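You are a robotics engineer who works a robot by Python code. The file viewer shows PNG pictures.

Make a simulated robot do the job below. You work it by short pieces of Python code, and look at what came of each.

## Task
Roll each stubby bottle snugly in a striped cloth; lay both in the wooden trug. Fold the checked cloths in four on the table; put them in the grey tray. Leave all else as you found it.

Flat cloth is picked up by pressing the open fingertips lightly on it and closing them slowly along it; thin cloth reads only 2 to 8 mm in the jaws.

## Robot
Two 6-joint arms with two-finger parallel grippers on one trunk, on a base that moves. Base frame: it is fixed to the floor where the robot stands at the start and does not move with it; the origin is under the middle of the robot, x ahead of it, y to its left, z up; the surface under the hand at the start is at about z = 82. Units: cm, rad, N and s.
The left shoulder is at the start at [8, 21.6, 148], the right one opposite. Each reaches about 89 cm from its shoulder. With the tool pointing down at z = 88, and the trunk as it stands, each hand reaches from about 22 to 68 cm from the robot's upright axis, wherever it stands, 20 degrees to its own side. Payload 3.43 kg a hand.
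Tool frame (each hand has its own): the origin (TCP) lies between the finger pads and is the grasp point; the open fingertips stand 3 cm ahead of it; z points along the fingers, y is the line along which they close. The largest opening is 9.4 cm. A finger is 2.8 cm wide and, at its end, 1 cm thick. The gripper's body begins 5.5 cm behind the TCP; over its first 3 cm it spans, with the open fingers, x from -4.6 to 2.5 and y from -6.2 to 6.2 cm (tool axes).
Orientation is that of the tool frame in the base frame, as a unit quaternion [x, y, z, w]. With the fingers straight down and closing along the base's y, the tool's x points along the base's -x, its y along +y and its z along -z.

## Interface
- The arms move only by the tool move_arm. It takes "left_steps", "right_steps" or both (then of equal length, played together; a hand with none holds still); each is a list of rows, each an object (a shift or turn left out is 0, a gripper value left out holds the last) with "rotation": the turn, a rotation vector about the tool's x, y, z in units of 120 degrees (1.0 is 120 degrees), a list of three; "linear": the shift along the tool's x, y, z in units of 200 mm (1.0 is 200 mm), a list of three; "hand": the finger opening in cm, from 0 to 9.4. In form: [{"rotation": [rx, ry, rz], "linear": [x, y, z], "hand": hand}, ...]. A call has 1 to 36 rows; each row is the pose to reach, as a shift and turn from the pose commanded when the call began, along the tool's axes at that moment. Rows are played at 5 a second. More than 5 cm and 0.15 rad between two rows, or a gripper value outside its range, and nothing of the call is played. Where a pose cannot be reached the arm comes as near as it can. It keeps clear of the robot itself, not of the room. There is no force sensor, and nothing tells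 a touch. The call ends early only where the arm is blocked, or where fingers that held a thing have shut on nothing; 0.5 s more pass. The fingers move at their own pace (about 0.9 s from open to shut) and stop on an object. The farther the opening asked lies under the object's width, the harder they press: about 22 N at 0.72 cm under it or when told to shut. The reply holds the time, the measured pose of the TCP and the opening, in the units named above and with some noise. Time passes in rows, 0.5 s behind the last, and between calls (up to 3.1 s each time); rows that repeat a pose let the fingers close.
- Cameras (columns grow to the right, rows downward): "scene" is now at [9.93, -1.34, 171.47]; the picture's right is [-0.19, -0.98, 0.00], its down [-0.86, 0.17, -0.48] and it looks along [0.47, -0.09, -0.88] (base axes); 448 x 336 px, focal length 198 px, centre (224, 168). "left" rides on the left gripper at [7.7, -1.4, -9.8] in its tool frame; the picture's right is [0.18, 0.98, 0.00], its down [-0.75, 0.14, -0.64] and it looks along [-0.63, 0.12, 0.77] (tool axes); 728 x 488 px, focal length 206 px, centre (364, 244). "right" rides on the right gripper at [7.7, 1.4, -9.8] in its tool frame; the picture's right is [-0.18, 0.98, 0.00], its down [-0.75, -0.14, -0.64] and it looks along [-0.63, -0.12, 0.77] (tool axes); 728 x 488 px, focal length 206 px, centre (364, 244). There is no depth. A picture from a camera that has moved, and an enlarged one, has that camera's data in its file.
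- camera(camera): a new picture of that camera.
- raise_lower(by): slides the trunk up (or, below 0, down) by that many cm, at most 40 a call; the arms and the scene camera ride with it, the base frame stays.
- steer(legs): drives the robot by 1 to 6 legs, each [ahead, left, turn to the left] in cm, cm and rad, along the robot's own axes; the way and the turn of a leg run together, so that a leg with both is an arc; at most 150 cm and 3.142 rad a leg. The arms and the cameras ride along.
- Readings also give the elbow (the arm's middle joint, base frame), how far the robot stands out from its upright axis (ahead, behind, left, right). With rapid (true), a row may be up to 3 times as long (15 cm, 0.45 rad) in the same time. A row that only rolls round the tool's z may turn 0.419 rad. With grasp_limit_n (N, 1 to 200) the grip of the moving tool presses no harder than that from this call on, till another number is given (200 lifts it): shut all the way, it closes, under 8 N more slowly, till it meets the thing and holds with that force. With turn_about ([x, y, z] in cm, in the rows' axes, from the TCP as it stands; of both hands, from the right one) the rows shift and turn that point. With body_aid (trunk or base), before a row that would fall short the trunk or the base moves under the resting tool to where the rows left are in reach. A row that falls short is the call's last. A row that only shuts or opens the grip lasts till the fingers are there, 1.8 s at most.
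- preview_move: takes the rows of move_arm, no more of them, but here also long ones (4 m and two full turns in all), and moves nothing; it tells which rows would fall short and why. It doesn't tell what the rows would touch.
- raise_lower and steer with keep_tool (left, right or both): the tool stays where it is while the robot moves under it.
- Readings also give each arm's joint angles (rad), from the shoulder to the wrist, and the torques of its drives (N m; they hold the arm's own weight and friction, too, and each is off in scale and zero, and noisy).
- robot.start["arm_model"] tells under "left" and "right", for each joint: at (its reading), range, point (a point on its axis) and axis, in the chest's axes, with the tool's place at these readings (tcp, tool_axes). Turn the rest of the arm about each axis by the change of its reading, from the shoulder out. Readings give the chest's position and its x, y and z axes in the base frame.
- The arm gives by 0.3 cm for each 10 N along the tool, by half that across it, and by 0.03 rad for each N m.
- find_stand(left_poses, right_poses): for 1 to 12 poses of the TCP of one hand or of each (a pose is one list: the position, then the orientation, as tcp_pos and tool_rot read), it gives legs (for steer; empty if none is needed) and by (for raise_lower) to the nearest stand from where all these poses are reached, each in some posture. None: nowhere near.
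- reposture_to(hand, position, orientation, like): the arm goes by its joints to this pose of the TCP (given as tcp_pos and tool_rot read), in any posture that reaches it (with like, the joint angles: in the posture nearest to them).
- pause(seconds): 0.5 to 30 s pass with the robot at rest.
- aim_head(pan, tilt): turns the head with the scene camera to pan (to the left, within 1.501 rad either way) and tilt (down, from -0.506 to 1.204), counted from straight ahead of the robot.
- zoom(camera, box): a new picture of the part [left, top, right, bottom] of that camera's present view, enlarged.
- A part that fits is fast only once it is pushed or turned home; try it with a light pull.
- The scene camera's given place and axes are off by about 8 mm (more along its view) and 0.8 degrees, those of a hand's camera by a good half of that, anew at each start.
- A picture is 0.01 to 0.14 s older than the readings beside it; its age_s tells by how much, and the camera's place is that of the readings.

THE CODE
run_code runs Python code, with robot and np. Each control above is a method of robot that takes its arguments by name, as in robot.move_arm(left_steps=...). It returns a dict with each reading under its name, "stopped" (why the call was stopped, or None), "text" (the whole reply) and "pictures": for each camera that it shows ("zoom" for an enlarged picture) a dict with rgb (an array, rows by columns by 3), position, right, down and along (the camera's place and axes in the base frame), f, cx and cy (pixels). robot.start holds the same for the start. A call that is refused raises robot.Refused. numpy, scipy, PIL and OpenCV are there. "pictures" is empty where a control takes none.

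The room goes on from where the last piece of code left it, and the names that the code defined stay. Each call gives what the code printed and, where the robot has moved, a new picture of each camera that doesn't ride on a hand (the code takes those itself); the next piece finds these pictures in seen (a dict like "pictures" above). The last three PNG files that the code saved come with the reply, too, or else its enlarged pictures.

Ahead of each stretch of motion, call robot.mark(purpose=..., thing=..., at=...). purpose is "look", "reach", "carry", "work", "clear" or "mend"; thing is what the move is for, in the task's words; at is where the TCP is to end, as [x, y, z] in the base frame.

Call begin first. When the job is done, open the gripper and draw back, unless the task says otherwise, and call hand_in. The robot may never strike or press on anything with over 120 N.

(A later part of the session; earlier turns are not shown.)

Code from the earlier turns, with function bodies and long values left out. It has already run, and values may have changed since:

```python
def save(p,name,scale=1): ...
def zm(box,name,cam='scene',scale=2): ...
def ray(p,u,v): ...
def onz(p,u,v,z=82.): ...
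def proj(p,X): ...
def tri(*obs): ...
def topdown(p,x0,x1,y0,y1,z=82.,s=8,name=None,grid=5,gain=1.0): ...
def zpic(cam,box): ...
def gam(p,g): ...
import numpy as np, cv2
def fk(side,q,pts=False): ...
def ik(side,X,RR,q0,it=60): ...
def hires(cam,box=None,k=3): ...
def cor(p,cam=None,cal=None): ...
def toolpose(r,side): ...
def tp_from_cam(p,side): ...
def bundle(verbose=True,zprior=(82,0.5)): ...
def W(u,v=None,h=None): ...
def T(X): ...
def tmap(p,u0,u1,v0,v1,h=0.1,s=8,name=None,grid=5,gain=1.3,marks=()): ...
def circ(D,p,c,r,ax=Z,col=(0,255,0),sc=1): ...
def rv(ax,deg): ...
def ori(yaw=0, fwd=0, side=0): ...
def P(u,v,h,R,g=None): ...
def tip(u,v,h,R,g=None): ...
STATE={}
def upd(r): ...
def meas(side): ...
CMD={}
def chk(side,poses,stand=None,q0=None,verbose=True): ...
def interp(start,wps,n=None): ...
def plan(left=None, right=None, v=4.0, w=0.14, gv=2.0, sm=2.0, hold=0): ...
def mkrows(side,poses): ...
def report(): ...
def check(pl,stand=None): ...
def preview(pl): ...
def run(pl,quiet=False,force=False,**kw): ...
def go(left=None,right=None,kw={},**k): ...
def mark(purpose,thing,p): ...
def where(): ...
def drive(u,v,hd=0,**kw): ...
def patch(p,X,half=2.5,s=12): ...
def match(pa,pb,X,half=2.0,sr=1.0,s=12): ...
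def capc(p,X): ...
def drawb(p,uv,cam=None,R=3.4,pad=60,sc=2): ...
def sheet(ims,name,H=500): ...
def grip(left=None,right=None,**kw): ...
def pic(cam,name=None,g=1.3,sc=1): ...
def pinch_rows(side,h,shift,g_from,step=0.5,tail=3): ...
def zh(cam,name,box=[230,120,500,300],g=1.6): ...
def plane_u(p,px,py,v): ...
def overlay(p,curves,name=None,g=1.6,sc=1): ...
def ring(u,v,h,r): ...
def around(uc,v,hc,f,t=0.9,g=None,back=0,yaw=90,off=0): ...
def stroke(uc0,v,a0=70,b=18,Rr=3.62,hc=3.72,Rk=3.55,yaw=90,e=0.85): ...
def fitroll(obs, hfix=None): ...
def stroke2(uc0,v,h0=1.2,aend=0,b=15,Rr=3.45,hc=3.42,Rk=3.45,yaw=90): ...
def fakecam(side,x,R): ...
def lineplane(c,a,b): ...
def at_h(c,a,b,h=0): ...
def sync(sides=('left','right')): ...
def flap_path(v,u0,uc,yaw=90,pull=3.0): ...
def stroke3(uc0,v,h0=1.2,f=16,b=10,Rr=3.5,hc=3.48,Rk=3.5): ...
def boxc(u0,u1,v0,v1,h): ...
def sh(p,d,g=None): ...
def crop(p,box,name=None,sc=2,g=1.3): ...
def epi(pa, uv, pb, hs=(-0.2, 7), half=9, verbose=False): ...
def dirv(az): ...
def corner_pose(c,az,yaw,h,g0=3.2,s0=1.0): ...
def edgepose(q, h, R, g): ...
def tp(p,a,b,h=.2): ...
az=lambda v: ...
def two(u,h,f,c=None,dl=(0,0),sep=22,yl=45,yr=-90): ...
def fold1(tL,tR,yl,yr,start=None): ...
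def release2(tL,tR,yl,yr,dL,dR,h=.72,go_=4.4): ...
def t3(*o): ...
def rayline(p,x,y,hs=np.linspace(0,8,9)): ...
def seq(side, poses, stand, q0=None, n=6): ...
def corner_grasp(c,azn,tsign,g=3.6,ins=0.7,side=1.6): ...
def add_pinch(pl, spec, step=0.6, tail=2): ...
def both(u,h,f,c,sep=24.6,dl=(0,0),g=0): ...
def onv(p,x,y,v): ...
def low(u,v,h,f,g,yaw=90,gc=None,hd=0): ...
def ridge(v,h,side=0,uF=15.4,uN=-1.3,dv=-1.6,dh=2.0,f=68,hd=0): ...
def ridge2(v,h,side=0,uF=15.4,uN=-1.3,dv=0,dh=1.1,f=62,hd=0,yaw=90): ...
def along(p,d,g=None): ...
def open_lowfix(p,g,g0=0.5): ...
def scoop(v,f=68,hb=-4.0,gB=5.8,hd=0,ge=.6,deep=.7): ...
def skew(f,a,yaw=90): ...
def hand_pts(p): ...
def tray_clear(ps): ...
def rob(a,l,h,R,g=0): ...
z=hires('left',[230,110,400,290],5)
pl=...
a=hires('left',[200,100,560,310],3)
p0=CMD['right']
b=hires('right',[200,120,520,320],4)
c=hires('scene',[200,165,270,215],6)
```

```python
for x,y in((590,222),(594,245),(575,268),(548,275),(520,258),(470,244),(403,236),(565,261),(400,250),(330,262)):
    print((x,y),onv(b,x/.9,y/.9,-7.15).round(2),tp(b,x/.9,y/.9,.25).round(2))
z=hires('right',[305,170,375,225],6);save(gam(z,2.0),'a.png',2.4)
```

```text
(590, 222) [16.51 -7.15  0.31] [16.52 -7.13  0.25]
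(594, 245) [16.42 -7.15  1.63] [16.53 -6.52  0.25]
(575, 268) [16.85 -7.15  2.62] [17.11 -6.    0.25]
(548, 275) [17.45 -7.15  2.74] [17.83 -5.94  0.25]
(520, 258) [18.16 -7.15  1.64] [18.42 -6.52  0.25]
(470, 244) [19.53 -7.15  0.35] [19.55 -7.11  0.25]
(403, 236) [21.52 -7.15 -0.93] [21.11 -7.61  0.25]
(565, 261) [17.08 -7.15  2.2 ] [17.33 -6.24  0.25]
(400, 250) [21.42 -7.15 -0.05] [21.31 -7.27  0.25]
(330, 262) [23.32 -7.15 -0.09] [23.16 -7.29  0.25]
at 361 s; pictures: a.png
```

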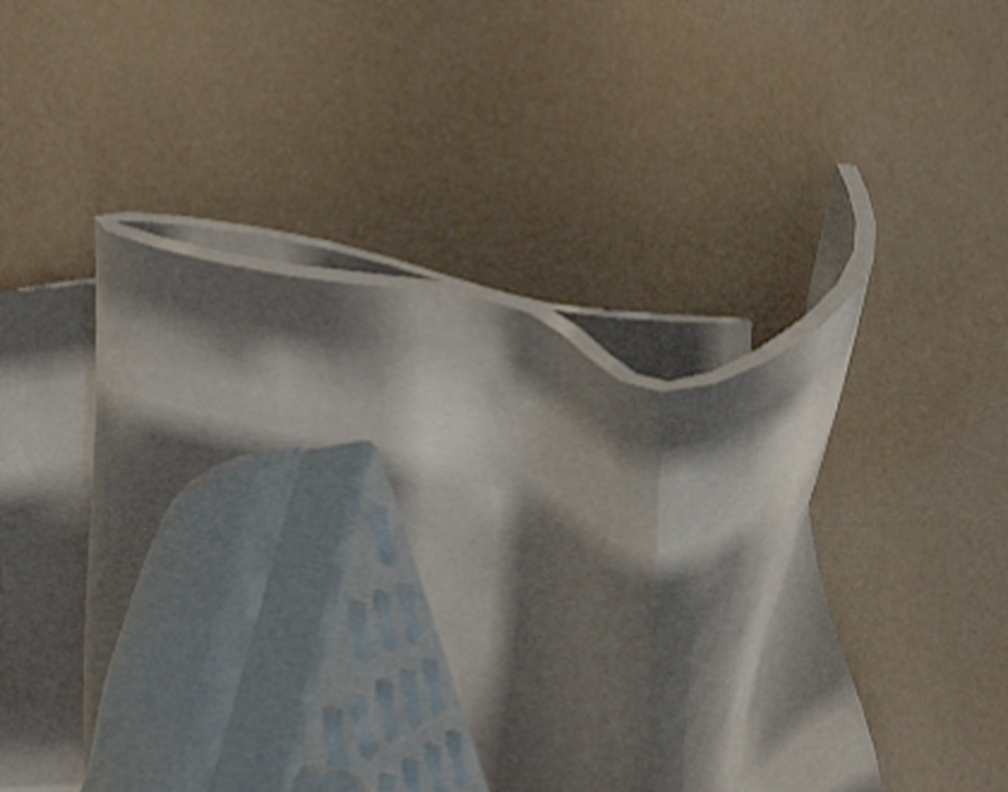

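```python
mark('mend','black checked cloth',[17.3,-5.8,4])
R9=ori(90)
go(right=[tip(17.65,-5.85,3.0,R9,3.5),tip(17.65,-5.85,1.0,R9,3.5),tip(17.2,-5.85,.95,R9,0),tip(17.2,-5.85,.95,R9,0)],v=[1.8,1.2,.3,1],gv=.9,sm=1.0,kw=dict(grasp_limit_n=16))
b=hires('right',[250,140,450,290],5);save(gam(b,1.9),'b.png',.9)
```

```text
right 9 rows; max err 0.00 min margin 0.16 min elbow h 23 max dq 0.06 q end [-0.19 -0.16  1.89 -0.   -1.73 -1.41]
clock 363.5
left tcp [18.53 27.99  7.92] d [ 0.05 -0.01 -0.03] drot [-0.3 -0.3  0.2] grip 0.27 tq [-2.03, 3.11, -0.95, 7.85, -0.04, 0.06, 0.0]
right tcp [17.27 -6.    4.22] d [ 0.07 -0.15  0.27] drot [-0.1 -0.6  0.1] grip 0.37 tq [-0.25, 2.48, 1.78, 5.27, -0.08, -0.35, -0.04]
at 364 s; pictures: scene, b.png
```

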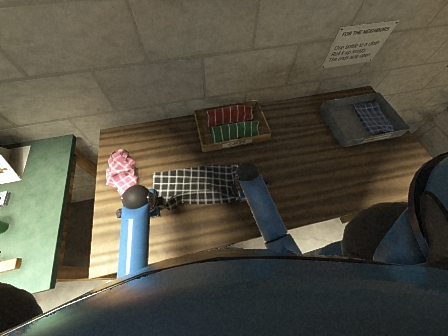

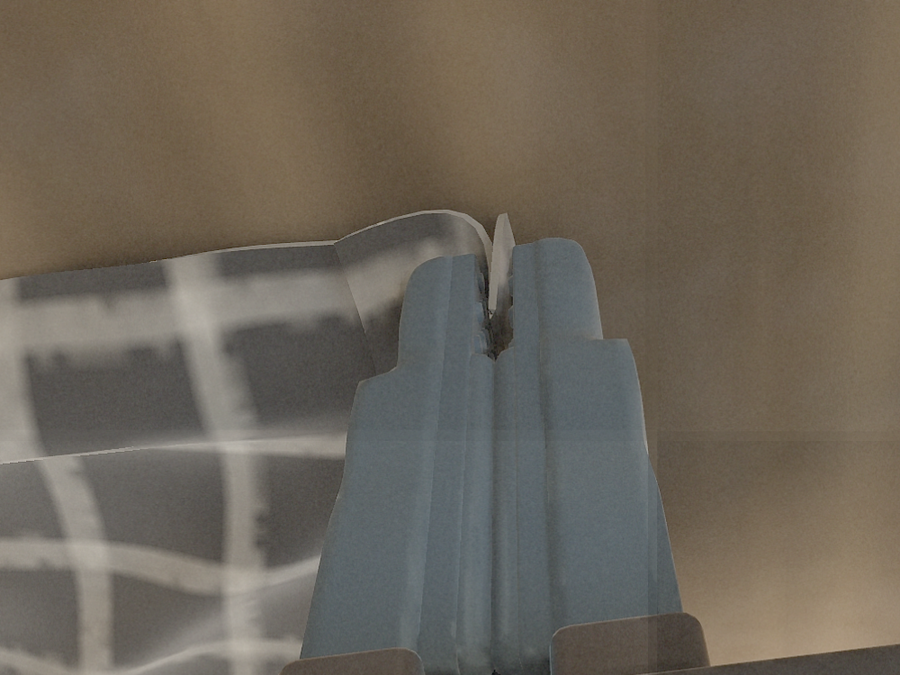

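```python
mark('mend','black checked cloth',[19,-8,16])
pl=plan(left=[tip(18.7,28.2,7,ori(-90,12),0),tip(21,28.5,13,ori(-90,26),0)],right=[tip(17,-6.5,5,ori(90,6),0),tip(20,-7.5,13,ori(90,26),0)],v=[1.6,2.4])
run(pl)
b=hires('right',[150,60,520,300],3);save(gam(b,1.9),'b.png',.9)
c=hires('scene',[110,110,290,230],6);save(gam(c,1.7),'c.png',1.0)
```

```text
left 8 rows; max err 0.01 min margin 0.22 min elbow h 24 max dq 0.05 q end [-0.15 -0.34  2.35 -0.08 -1.56 -1.4 ]
right 8 rows; max err 0.01 min margin 0.23 min elbow h 23 max dq 0.08 q end [-0.17 -0.33  2.34 -0.06 -1.56 -1.45]
clock 365.7
left tcp [19.71 28.46 15.67] d [ 0.02 -0.04 -0.03] drot [-0.1 -0.1  0.1] grip 0.27 tq [-2.07, 1.44, -0.42, 7.45, -0.07, 0.43, -0.02]
right tcp [18.75 -7.63 15.69] d [ 0.06 -0.13 -0.01] drot [0.  0.  0.3] grip 0.37 tq [-0.18, 2.51, 1.82, 7.4, -0.22, 0.18, -0.04]
at 366 s; pictures: scene, b.png, c.png
```

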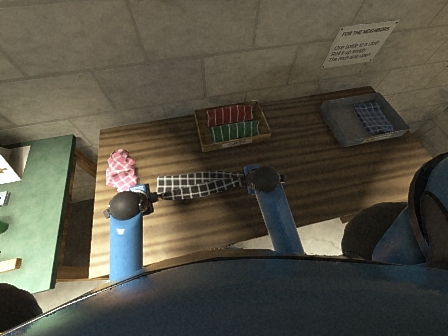

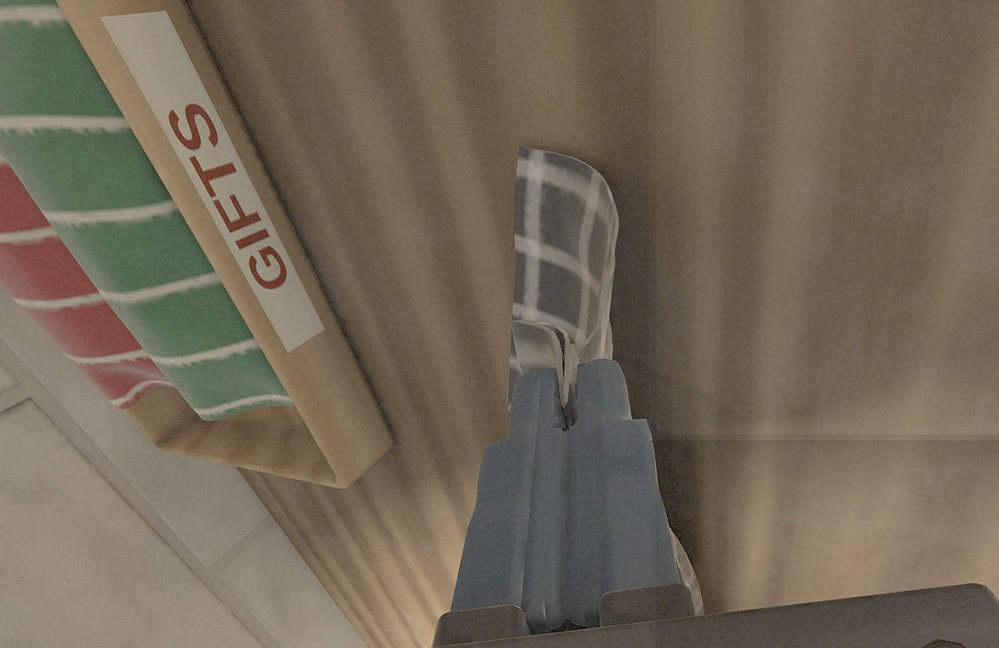

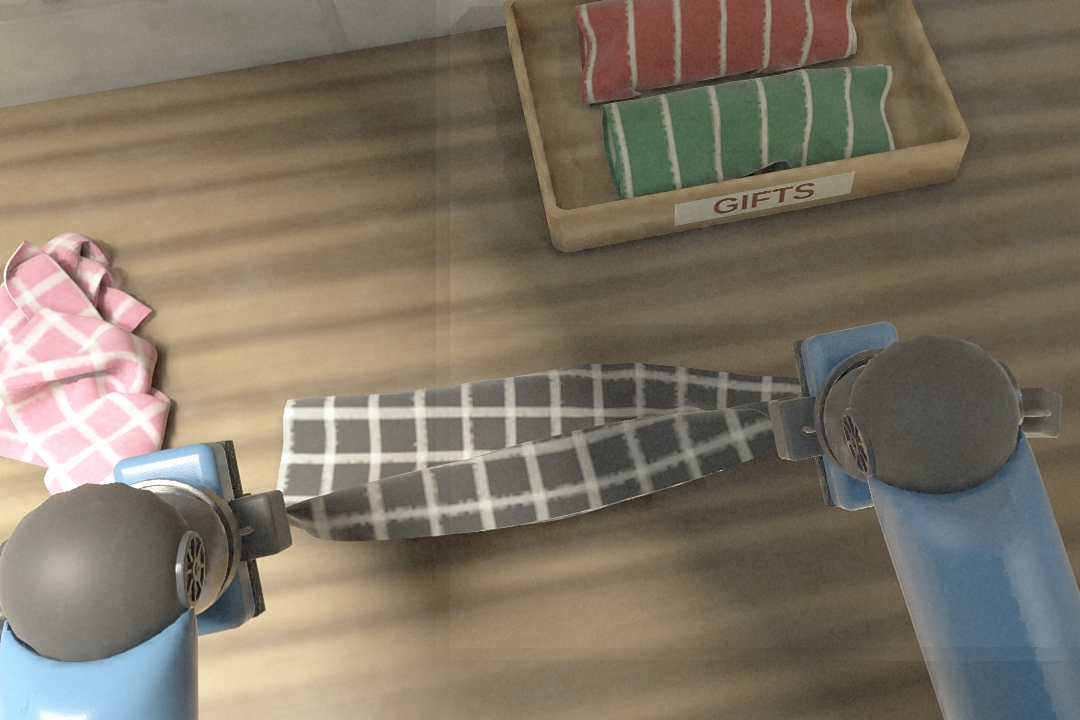

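```python
z=hires('right',[325,160,385,230],6);save(gam(z,2.2),'a.png',2.4)
z=hires('scene',[225,160,255,190],6);save(gam(z,2.2),'b.png',5)
print(tp(b,520/.9,147/.9,.3))
```

```text
[ 28.04 -11.47   0.3 ]
at 366 s; pictures: a.png, b.png
```

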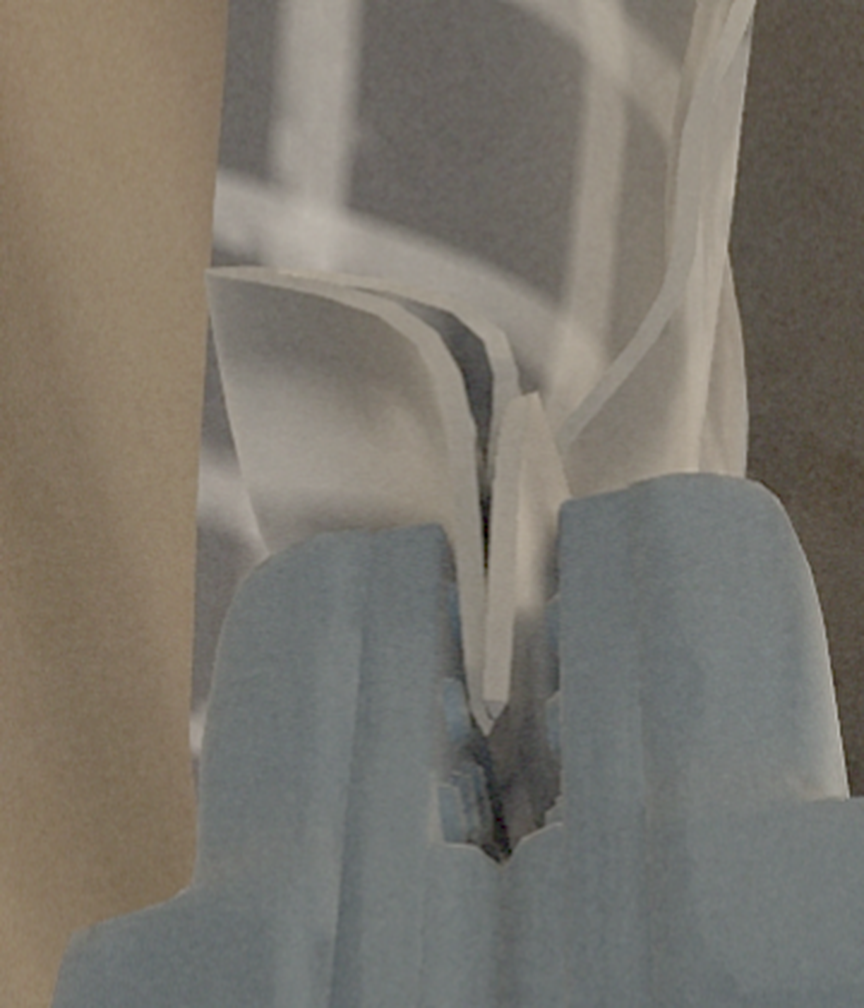

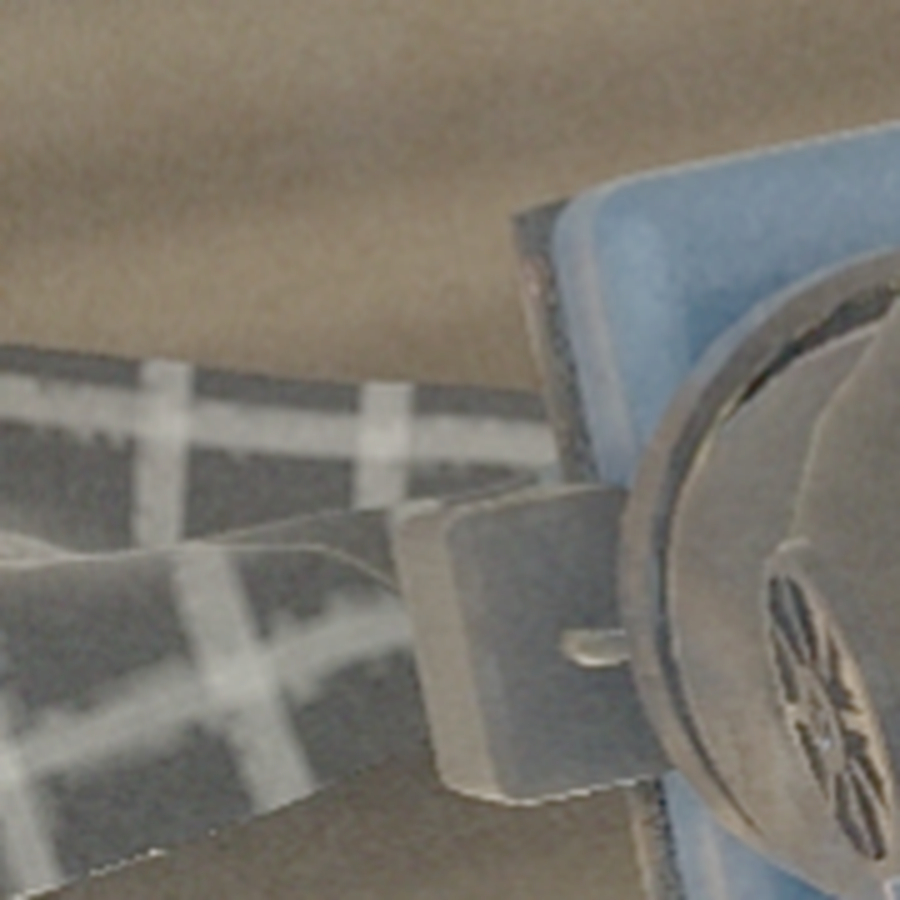

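```python
mark('mend','black checked cloth',[9,-8.5,6.5])
pl=plan(left=[tip(17,28,8.5,ori(-90,20),0),tip(13,27.5,5.5,ori(-90,12),0),tip(11,27.3,4.5,ori(-90,10),0),None,None],
        right=[tip(16,-8,7.5,ori(90,16),0),tip(11.8,-8.3,3.3,ori(90,5),0),tip(9.6,-8.3,1.35,ori(90),0),tip(8.2,-8.3,1.35,ori(90),3.0),tip(9.5,-8.8,4.0,ori(90),3.4)],v=[2.4,2,1.4,.8,1.6],gv=1.0,sm=1.2)
preview(pl);run(pl)
b=hires('right',[200,120,520,320],4);save(gam(b,1.9),'b.png',.9)
c=hires('scene',[130,150,300,250],6);save(gam(c,1.9),'c.png',1.1)
tmap(b,4,24,-16,0,.6,40,'a.png',grid=2,gain=2.0);
```

```text
every row is in reach
left 14 rows; max err 0.01 min margin 0.23 min elbow h 24 max dq 0.03 q end [-0.25 -0.48  2.23 -0.05 -1.58 -1.28]
right 14 rows; max err 0.01 min margin 0.23 min elbow h 24 max dq 0.05 q end [-0.12 -0.38  2.16 -0.   -1.78 -1.49]
clock 368.9
left tcp [10.51 27.24  7.35] d [ 0.03 -0.06 -0.1 ] drot [-0.3 -0.1  0.4] grip 0.27 tq [-1.86, 0.25, -0.3, 7.47, -0.09, 0.04, 0.01]
right tcp [ 9.56 -8.96  7.01] d [ 0.06 -0.16  0.01] drot [-0.1 -0.2  0.3] grip 3.37 tq [-0.39, 1.32, 1.99, 6.8, -0.17, -0.22, -0.02]
at 369 s; pictures: scene, b.png, c.png, a.png
```

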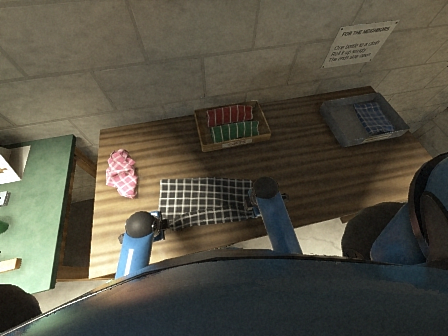

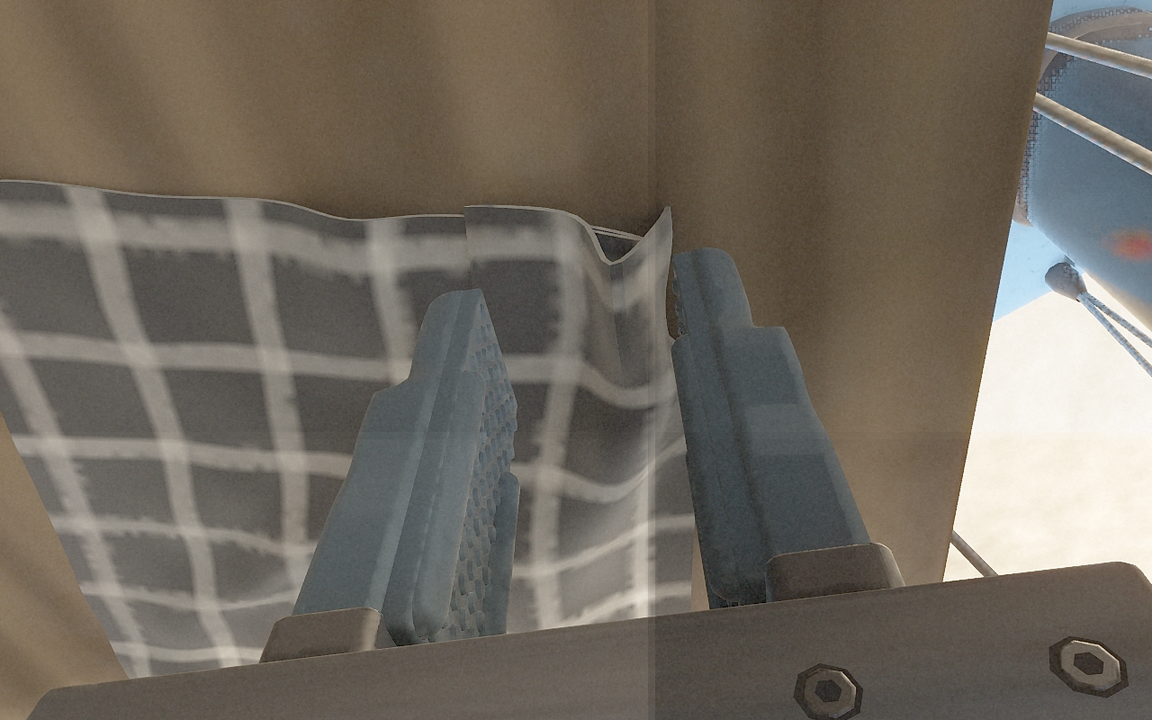

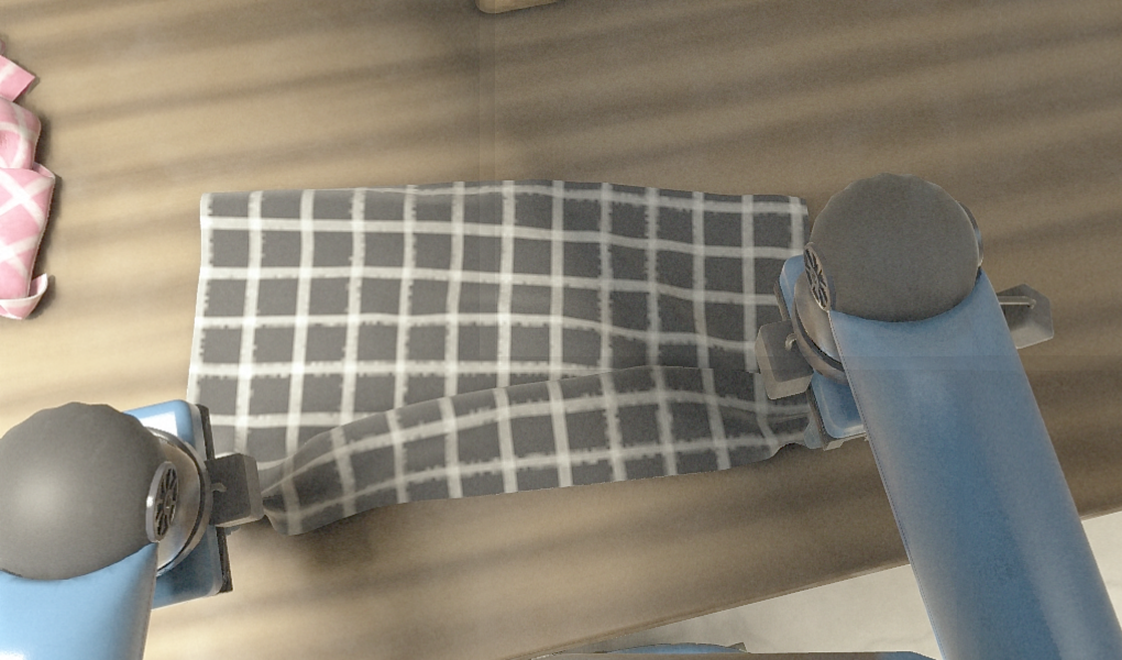

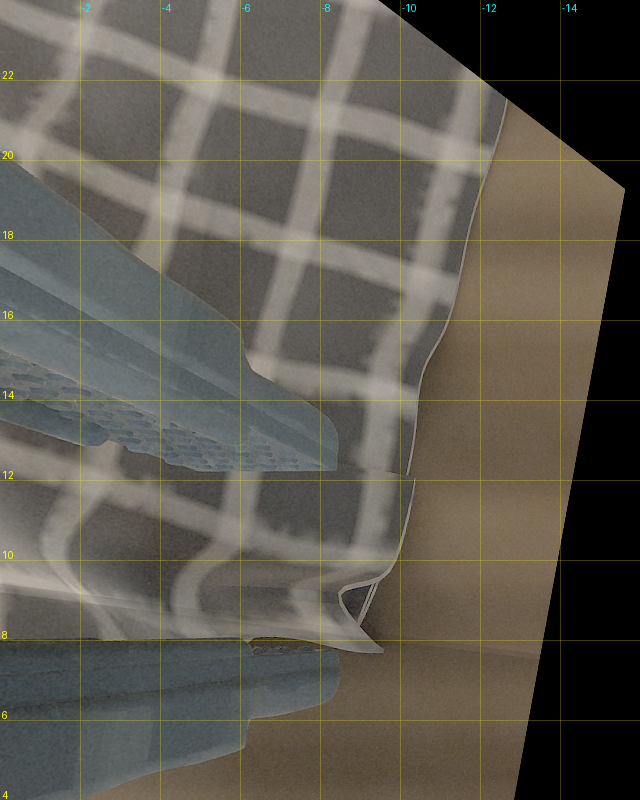

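```python
for x,y in((669,206),(640,240),(612,263),(595,232),(560,210),(466,206),(595,228)):
    print((x,y),onv(b,x/.9,y/.9,-9.6).round(2),onv(b,x/.9,y/.9,-10.2).round(2))
z=hires('right',[315,165,400,240],6);save(gam(z,2.1),'a.png',2)
z2=hires('scene',[238,200,268,228],6);save(gam(z2,2.1),'b.png',5)
```

```text
(669, 206) [ 7.7 -9.6  0.6] [  7.75 -10.2    2.04]
(640, 240) [ 8.41 -9.6   2.03] [  8.39 -10.2    3.33]
(612, 263) [ 9.   -9.6   2.84] [  8.93 -10.2    4.06]
(595, 232) [ 9.33 -9.6   1.28] [  9.23 -10.2    2.65]
(560, 210) [10.13 -9.6  -0.24] [  9.96 -10.2    1.27]
(466, 206) [12.53 -9.6  -1.53] [ 12.13 -10.2    0.1 ]
(595, 228) [ 9.33 -9.6   1.07] [  9.23 -10.2    2.46]
at 369 s; pictures: a.png, b.png
```

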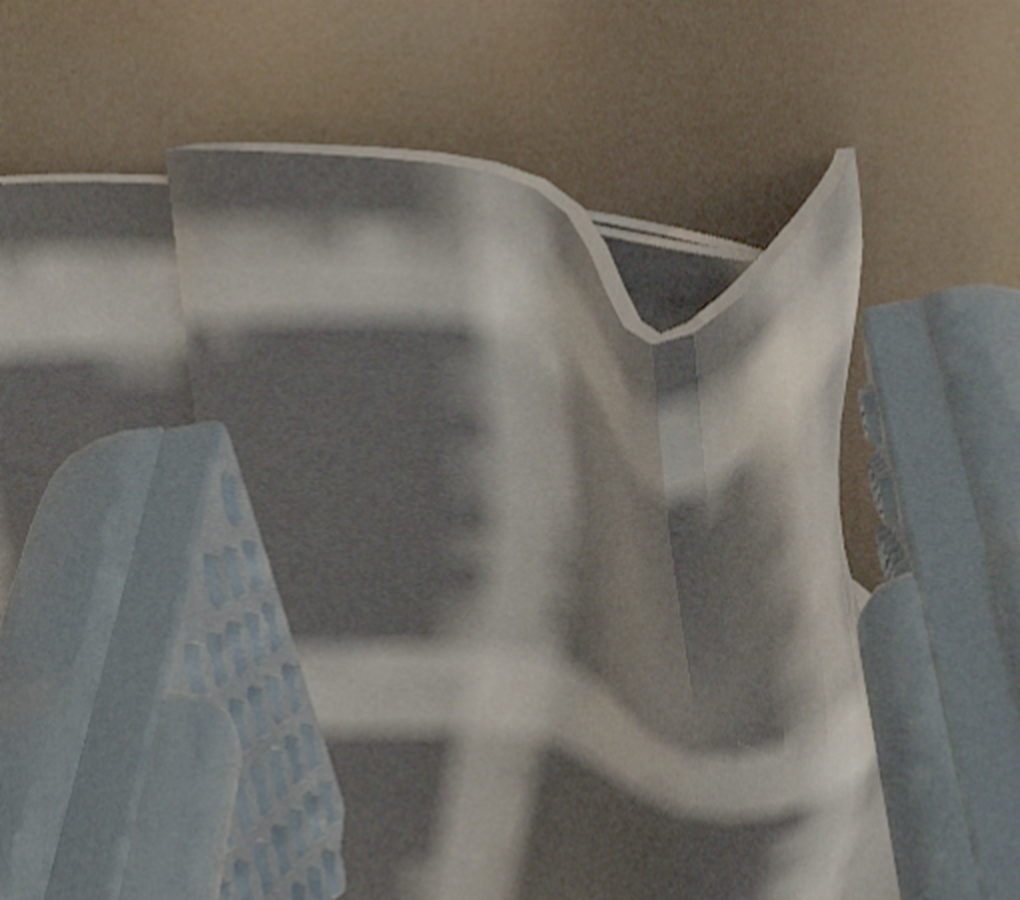

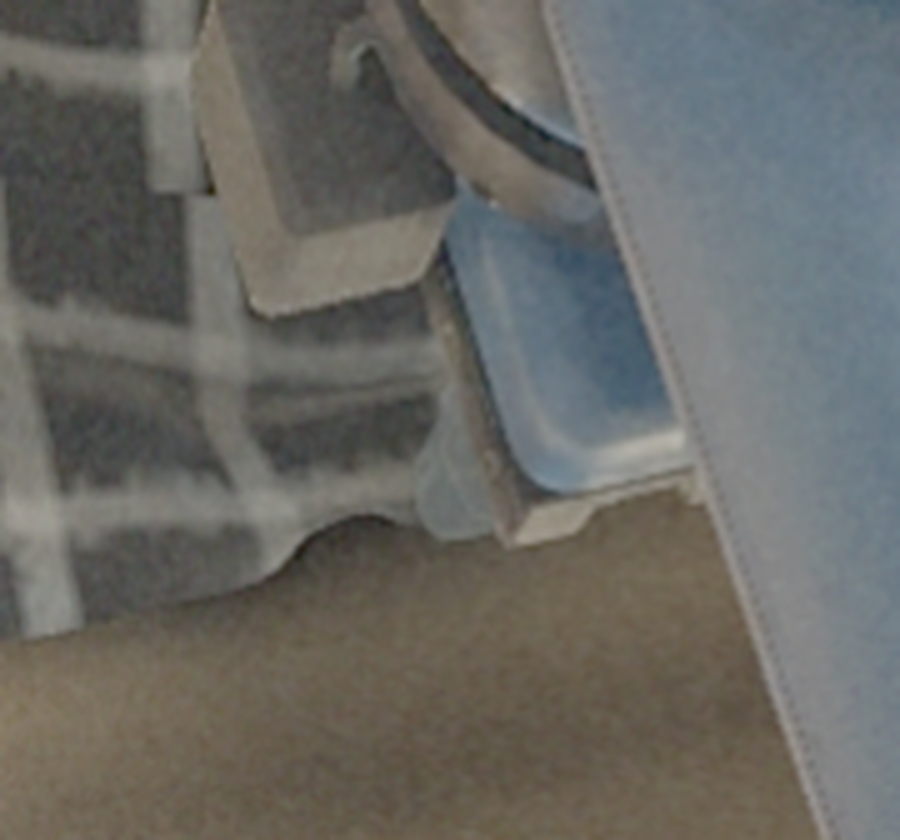

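```python
mark('mend','black checked cloth',[8.8,-8.3,4.55])
R9=ori(86)
pl=plan(right=[tip(8.9,-8.2,2.6,R9,3.0),tip(8.85,-8.15,1.55,R9,3.0),tip(8.75,-8.15,1.55,R9,0),tip(8.75,-8.15,1.55,R9,0)],v=[1.5,1.0,.3,1],gv=.9,sm=1.0,hold=1)
run(pl,grasp_limit_n=18)
b=hires('right',[300,150,420,260],6);save(gam(b,2.0),'b.png',1.3)
```

```text
right 8 rows; max err 0.01 min margin 0.25 min elbow h 25 max dq 0.06 q end [-0.15 -0.4   2.1  -0.   -1.7  -1.39]
clock 371.3
left tcp [10.49 27.25  7.35] d [ 0.01 -0.05 -0.1 ] drot [-0.3 -0.1  0.4] grip 0.27 tq [-1.87, -0.09, -0.55, 7.6, -0.08, -0.01, 0.0]
right tcp [ 8.78 -8.3   4.59] d [ 0.03 -0.15  0.04] drot [-0.1 -0.1  0.3] grip 0.31 tq [-0.05, -1.37, 1.81, 6.35, -0.1, -0.29, -0.06]
at 371 s; pictures: scene, b.png
```

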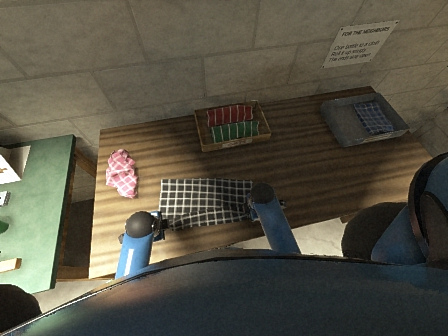

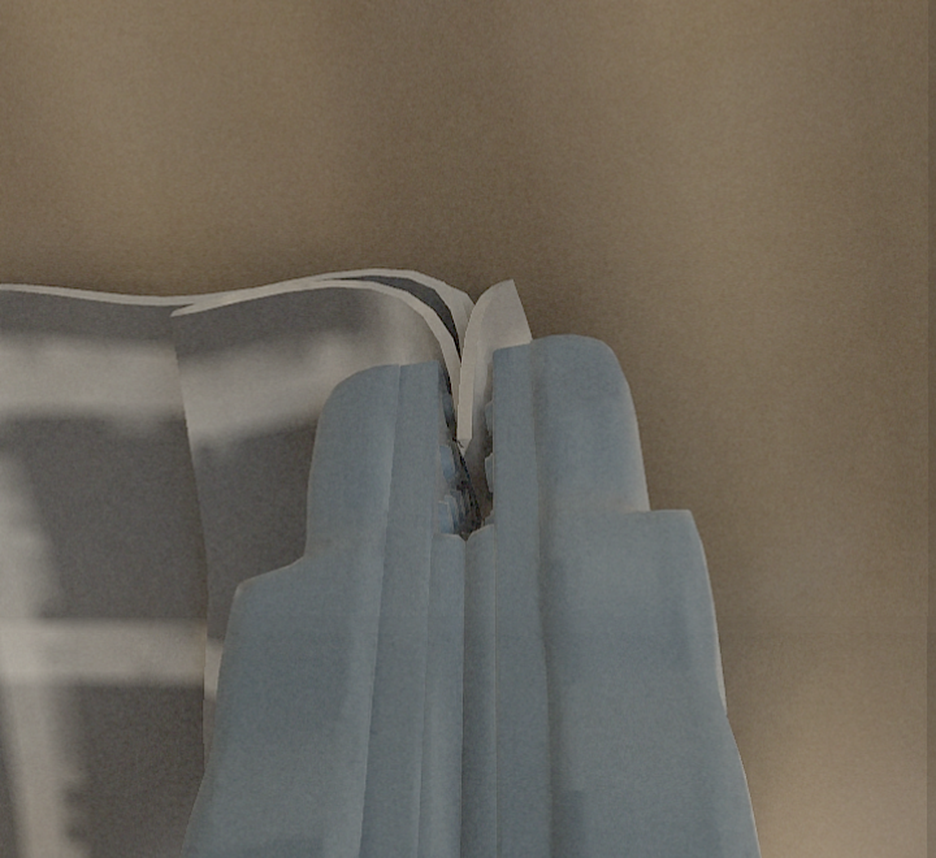

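```python
mark('mend','black checked cloth',[9,-8.3,12])
go(right=[tip(9.3,-8.3,9,ori(88,10),0)],v=1.6)
b=hires('right',[220,100,460,280],4);save(gam(b,2.0),'b.png',1)
z=hires('right',[325,160,385,230],6);save(gam(z,2.2),'a.png',2)
```

```text
right 7 rows; max err 0.00 min margin 0.19 min elbow h 25 max dq 0.06 q end [-0.16 -0.49  2.38 -0.02 -1.72 -1.42]
clock 373.2
left tcp [10.51 27.24  7.35] d [ 0.03 -0.06 -0.1 ] drot [-0.3  0.   0.4] grip 0.27 tq [-2.42, -0.33, -0.73, 7.86, -0.08, 0.05, 0.03]
right tcp [ 8.79 -8.49 11.92] d [ 0.01 -0.19 -0.03] drot [-0.3  0.   0.2] grip 0.31 tq [-0.45, -0.56, 1.86, 7.41, -0.01, -0.05, -0.02]
at 373 s; pictures: scene, b.png, a.png
```

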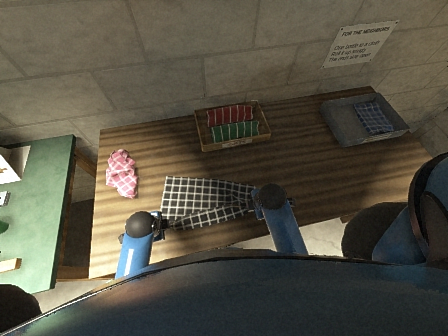

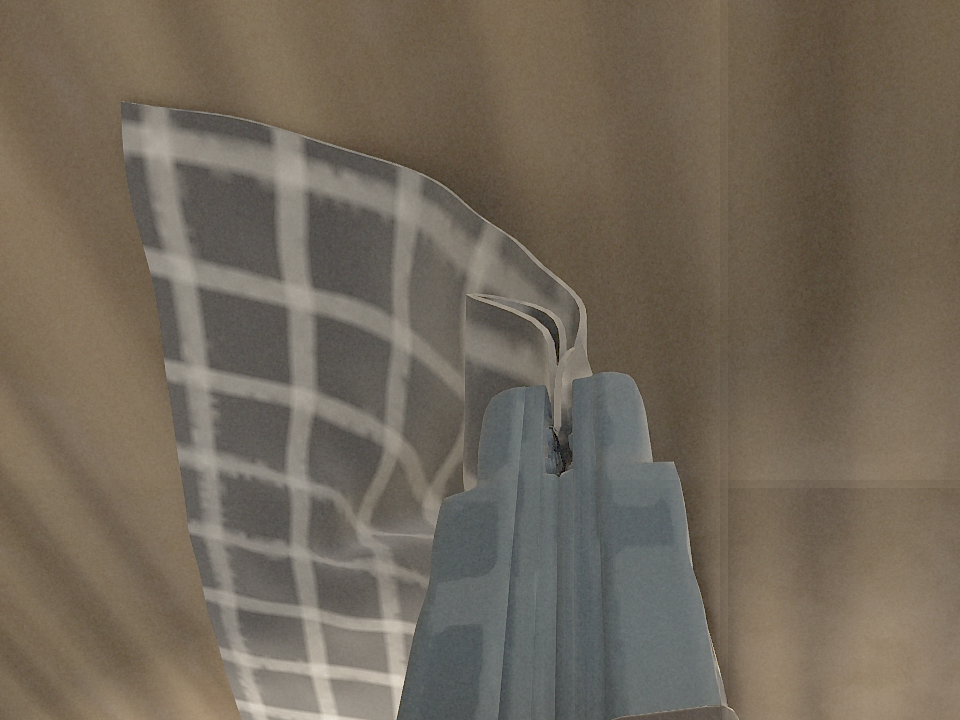

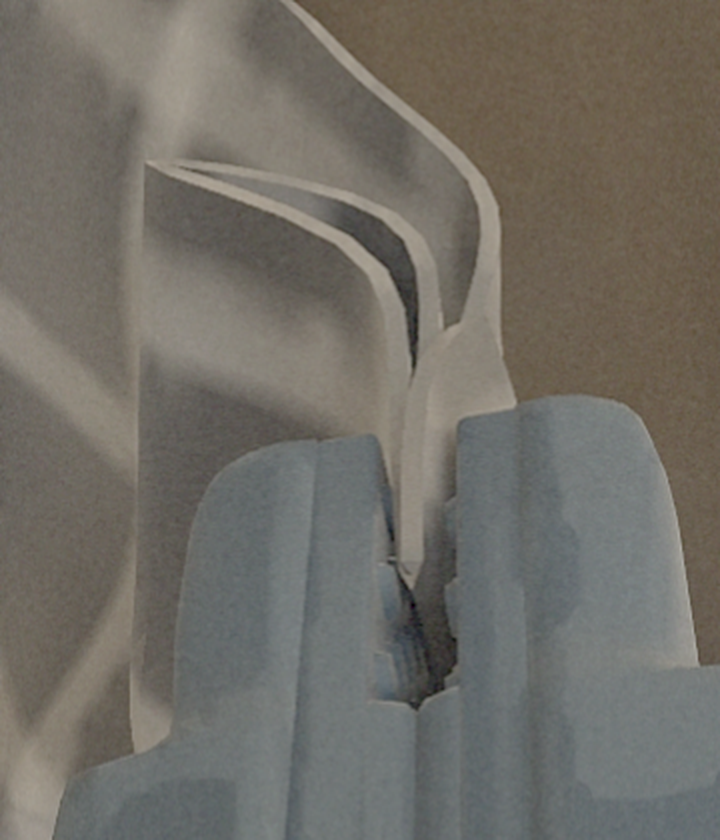

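```python
print('K4',tp(b,122,102,.3))
mark('mend','black checked cloth',[10.5,27.3,3.7])
drive(-38,-6,0,keep_tool='both')
report()
pK=tip(10.3,27.2,.75,ori(-90),0)
go(left=[pK,sh(pK,[-2.0,0,0],4.0),sh(pK,[-2.0,0,4.5],4.0)],v=[1.5,.9,2],gv=1.1,sm=1.2)
c=hires('scene',[90,90,290,210],5);save(gam(c,1.8),'c.png',1.1)
tmap(c,0,40,-20,34,.3,18,'a.png',grid=2,gain=1.8)
a=hires('left',[250,110,560,300],3);save(gam(a,1.8),'b.png',1)
```

```text
K4 [ 20.98 -14.04   0.3 ]
stopped None now [-37.76  -6.13 141.18   0.24] [52.0, 39.0, 44.0, 35.0]
left tcp [10.66 27.35  7.36] d [-0.04  0.04 -0.07] drot [0. 0. 0.] grip 0.27 tq [-2.38, 8.85, -0.55, 7.7, 0.02, 0.07, 0.06]
right tcp [ 9.05 -8.41 11.92] d [-0.04  0.   -0.07] drot [0. 0. 0.] grip 0.31 tq [-0.07, 13.52, 1.91, 6.95, -0.17, 0.0, -0.04]
left 10 rows; max err 0.01 min margin 0.17 min elbow h 24 max dq 0.08 q end [ 0.29  0.13  1.71  0.   -1.83 -1.87]
clock 381.7
left tcp [ 8.26 27.27  8.17] d [-0.04  0.07 -0.08] drot [-0.1  0.1 -0.3] grip 3.88 tq [-2.2, 10.0, -0.31, 7.11, -0.03, -0.16, 0.01]
right tcp [ 9.04 -8.4  11.92] d [-0.05  0.01 -0.07] drot [0. 0. 0.] grip 0.31 tq [-0.06, 12.79, 1.93, 7.11, -0.19, -0.03, -0.08]
at 382 s; pictures: scene, c.png, a.png, b.png
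```

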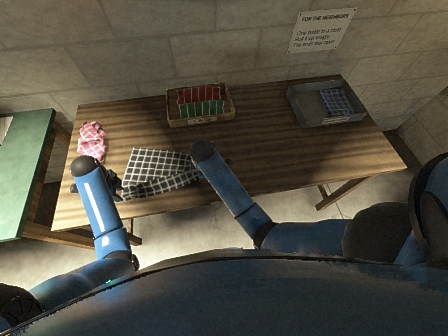

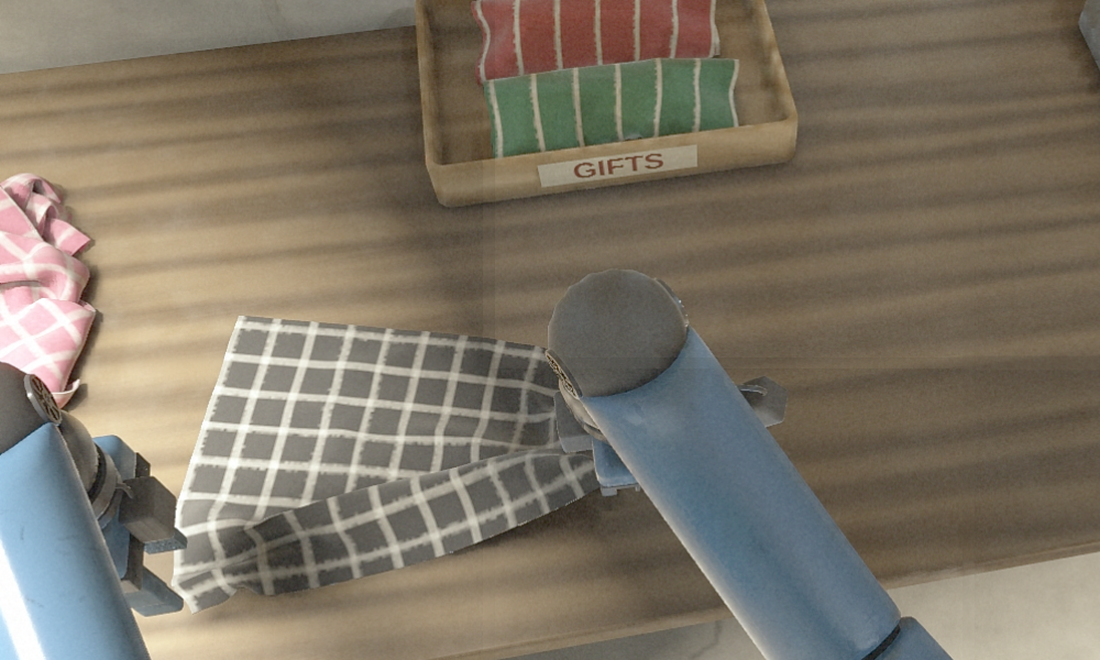

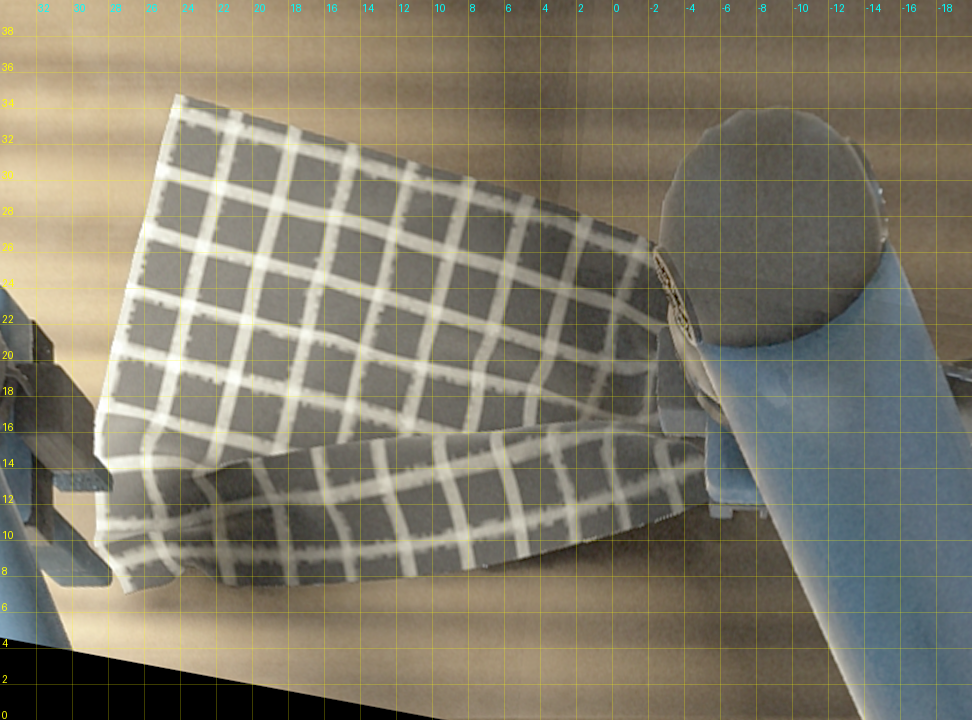

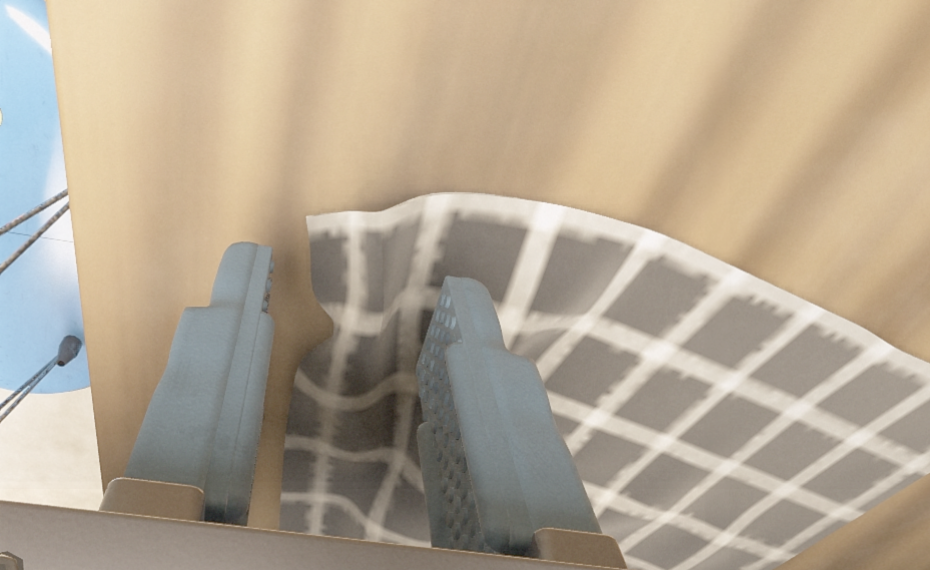

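```python
Rp=rv([0,0,1],12)@ori(88,42)
Lw=[tip(14,10,7,ori(-90,5),1.5),tip(19.2,-11.3,3.5,ori(-95,3),0),tip(19.2,-11.3,.08,ori(-95,2),0)]
Rw=[tip(6.5,-8.2,7.5,rv([0,0,1],8)@ori(88,32),0),tip(5.2,-8,6,Rp,0),None]
pl=plan(left=Lw,right=Rw,v=[4,3.5,1.2]);check(pl);preview(pl)
def arm_gap(pl):
    C=np.array(STATE['chest position']);A=np.array(STATE['chest axes']).T;segs={}
    for s in('left','right'):
        ps=pl.get(s,[CMD[s]]*len(next(iter(pl.values()))));o=chk(s,ps,verbose=False);segs[s]=[]
        for (q,*_),p in zip(o,ps):
            _,_,Pp,_=fk(s,q,True);pts=[T(C+A@Pp[i]) for i in(1,3,5)]+[p[0]-5.5*p[1][:,2]]
            segs[s].append(np.vstack([np.linspace(a,b,12) for a,b in zip(pts[:-1],pts[1:])]))
    return [round(float(np.linalg.norm(a[:,None]-b[None],axis=2).min()),1) for a,b in zip(segs['left'],segs['right'])]
print(arm_gap(pl))
```

```text
left 16 rows; max err 0.01 min margin 0.17 min elbow h 24 max dq 0.14 q end [-0.51  0.64  0.77 -0.02 -1.37 -1.15]
right 16 rows; max err 0.00 min margin 0.25 min elbow h 23 max dq 0.10 q end [-0.69 -0.28  1.96 -0.37 -1.04 -0.97]
every row is in reach
[32.7, 30.4, 27.6, 25.1, 23.0, 21.1, 19.3, 18.0, 16.7, 15.7, 15.1, 15.1, 15.3, 15.3, 15.3, 15.3]
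at 382 s; pictures: scene
```

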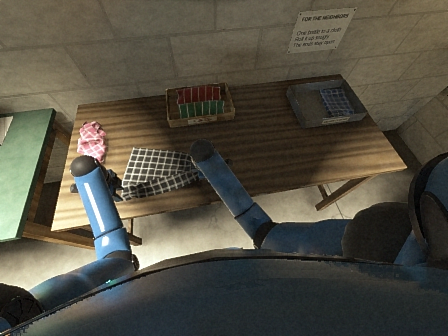

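```python
mark('mend','black checked cloth',[19.1,-11.3,3.1])
run(pl)
b=hires('right',[150,100,460,300],3.5);save(gam(b,2.0),'b.png',1)
a=hires('left',[100,100,520,320],2.5);save(gam(a,1.9),'a.png',1)
```

```text
left 16 rows; max err 0.01 min margin 0.17 min elbow h 24 max dq 0.14 q end [-0.51  0.64  0.77 -0.02 -1.37 -1.15]
right 16 rows; max err 0.00 min margin 0.25 min elbow h 23 max dq 0.10 q end [-0.69 -0.28  1.96 -0.37 -1.04 -0.97]
clock 385.9
left tcp [ 19.02 -11.31   3.51] d [-0.07 -0.01  0.43] drot [ 0.  -0.2 -0.2] grip 0.0 tq [-3.1, 13.17, -0.46, 5.14, 0.2, 0.27, 0.07]
right tcp [ 3.22 -8.33  8.19] d [-0.01  0.08 -0.04] drot [-0.1  0.  -0.2] grip 0.27 tq [0.35, 3.54, 1.97, 8.01, -0.47, 0.39, -0.15]
at 386 s; pictures: scene, b.png, a.png
```

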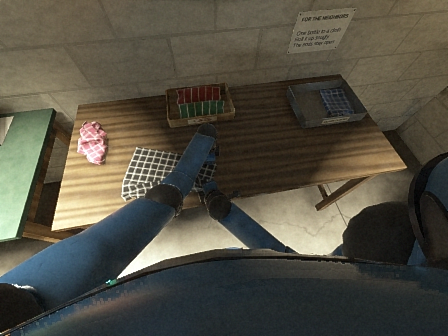

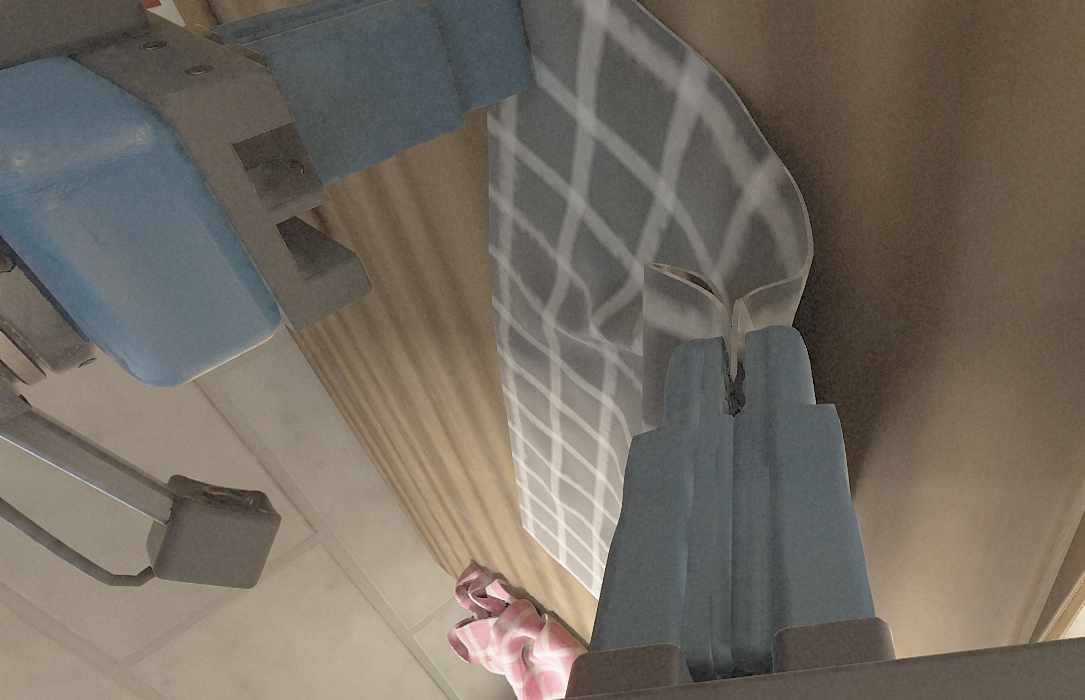

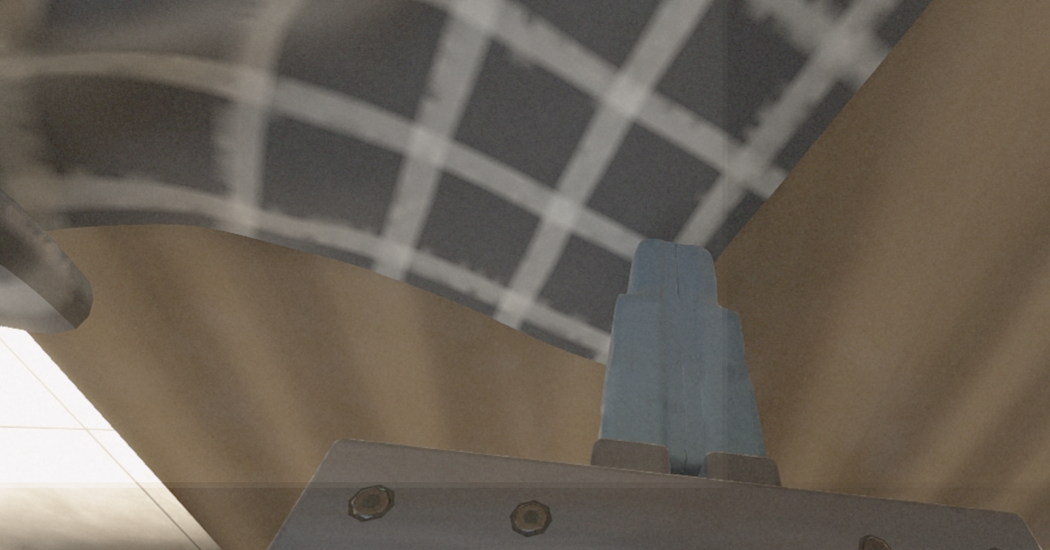

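```python
mark('mend','black checked cloth',[-2.3,-8,7.5])
pl=plan(right=[tip(2.8,-7.9,5.8,rv([0,0,1],10)@ori(88,46),0),tip(0,-7.6,5.5,rv([0,0,1],10)@ori(88,48),0)],v=[1.0,.5],sm=1.2)
preview(pl);run(pl,grasp_limit_n=10)
b=hires('right',[150,60,460,300],3.5);save(gam(b,2.0),'b.png',1)
a=hires('left',[100,100,520,320],2.5);save(gam(a,1.9),'a.png',1)
```

```text
every row is in reach
right 10 rows; max err 0.01 min margin 0.59 min elbow h 24 max dq 0.08 q end [-0.93 -0.4   1.98 -0.65 -1.01 -0.59]
clock 388.2
left tcp [ 19.01 -11.3    3.51] d [-0.08 -0.    0.43] drot [ 0.  -0.2 -0.2] grip 0.0 tq [-2.8, 13.31, -0.66, 4.79, 0.17, 0.31, 0.01]
right tcp [-2.23 -7.97  7.48] d [-0.03  0.01 -0.03] drot [ 0.1  0.4 -0.1] grip 0.27 tq [0.24, 1.14, 1.98, 7.87, -0.84, 0.25, -0.12]
at 388 s; pictures: scene, b.png, a.png
```

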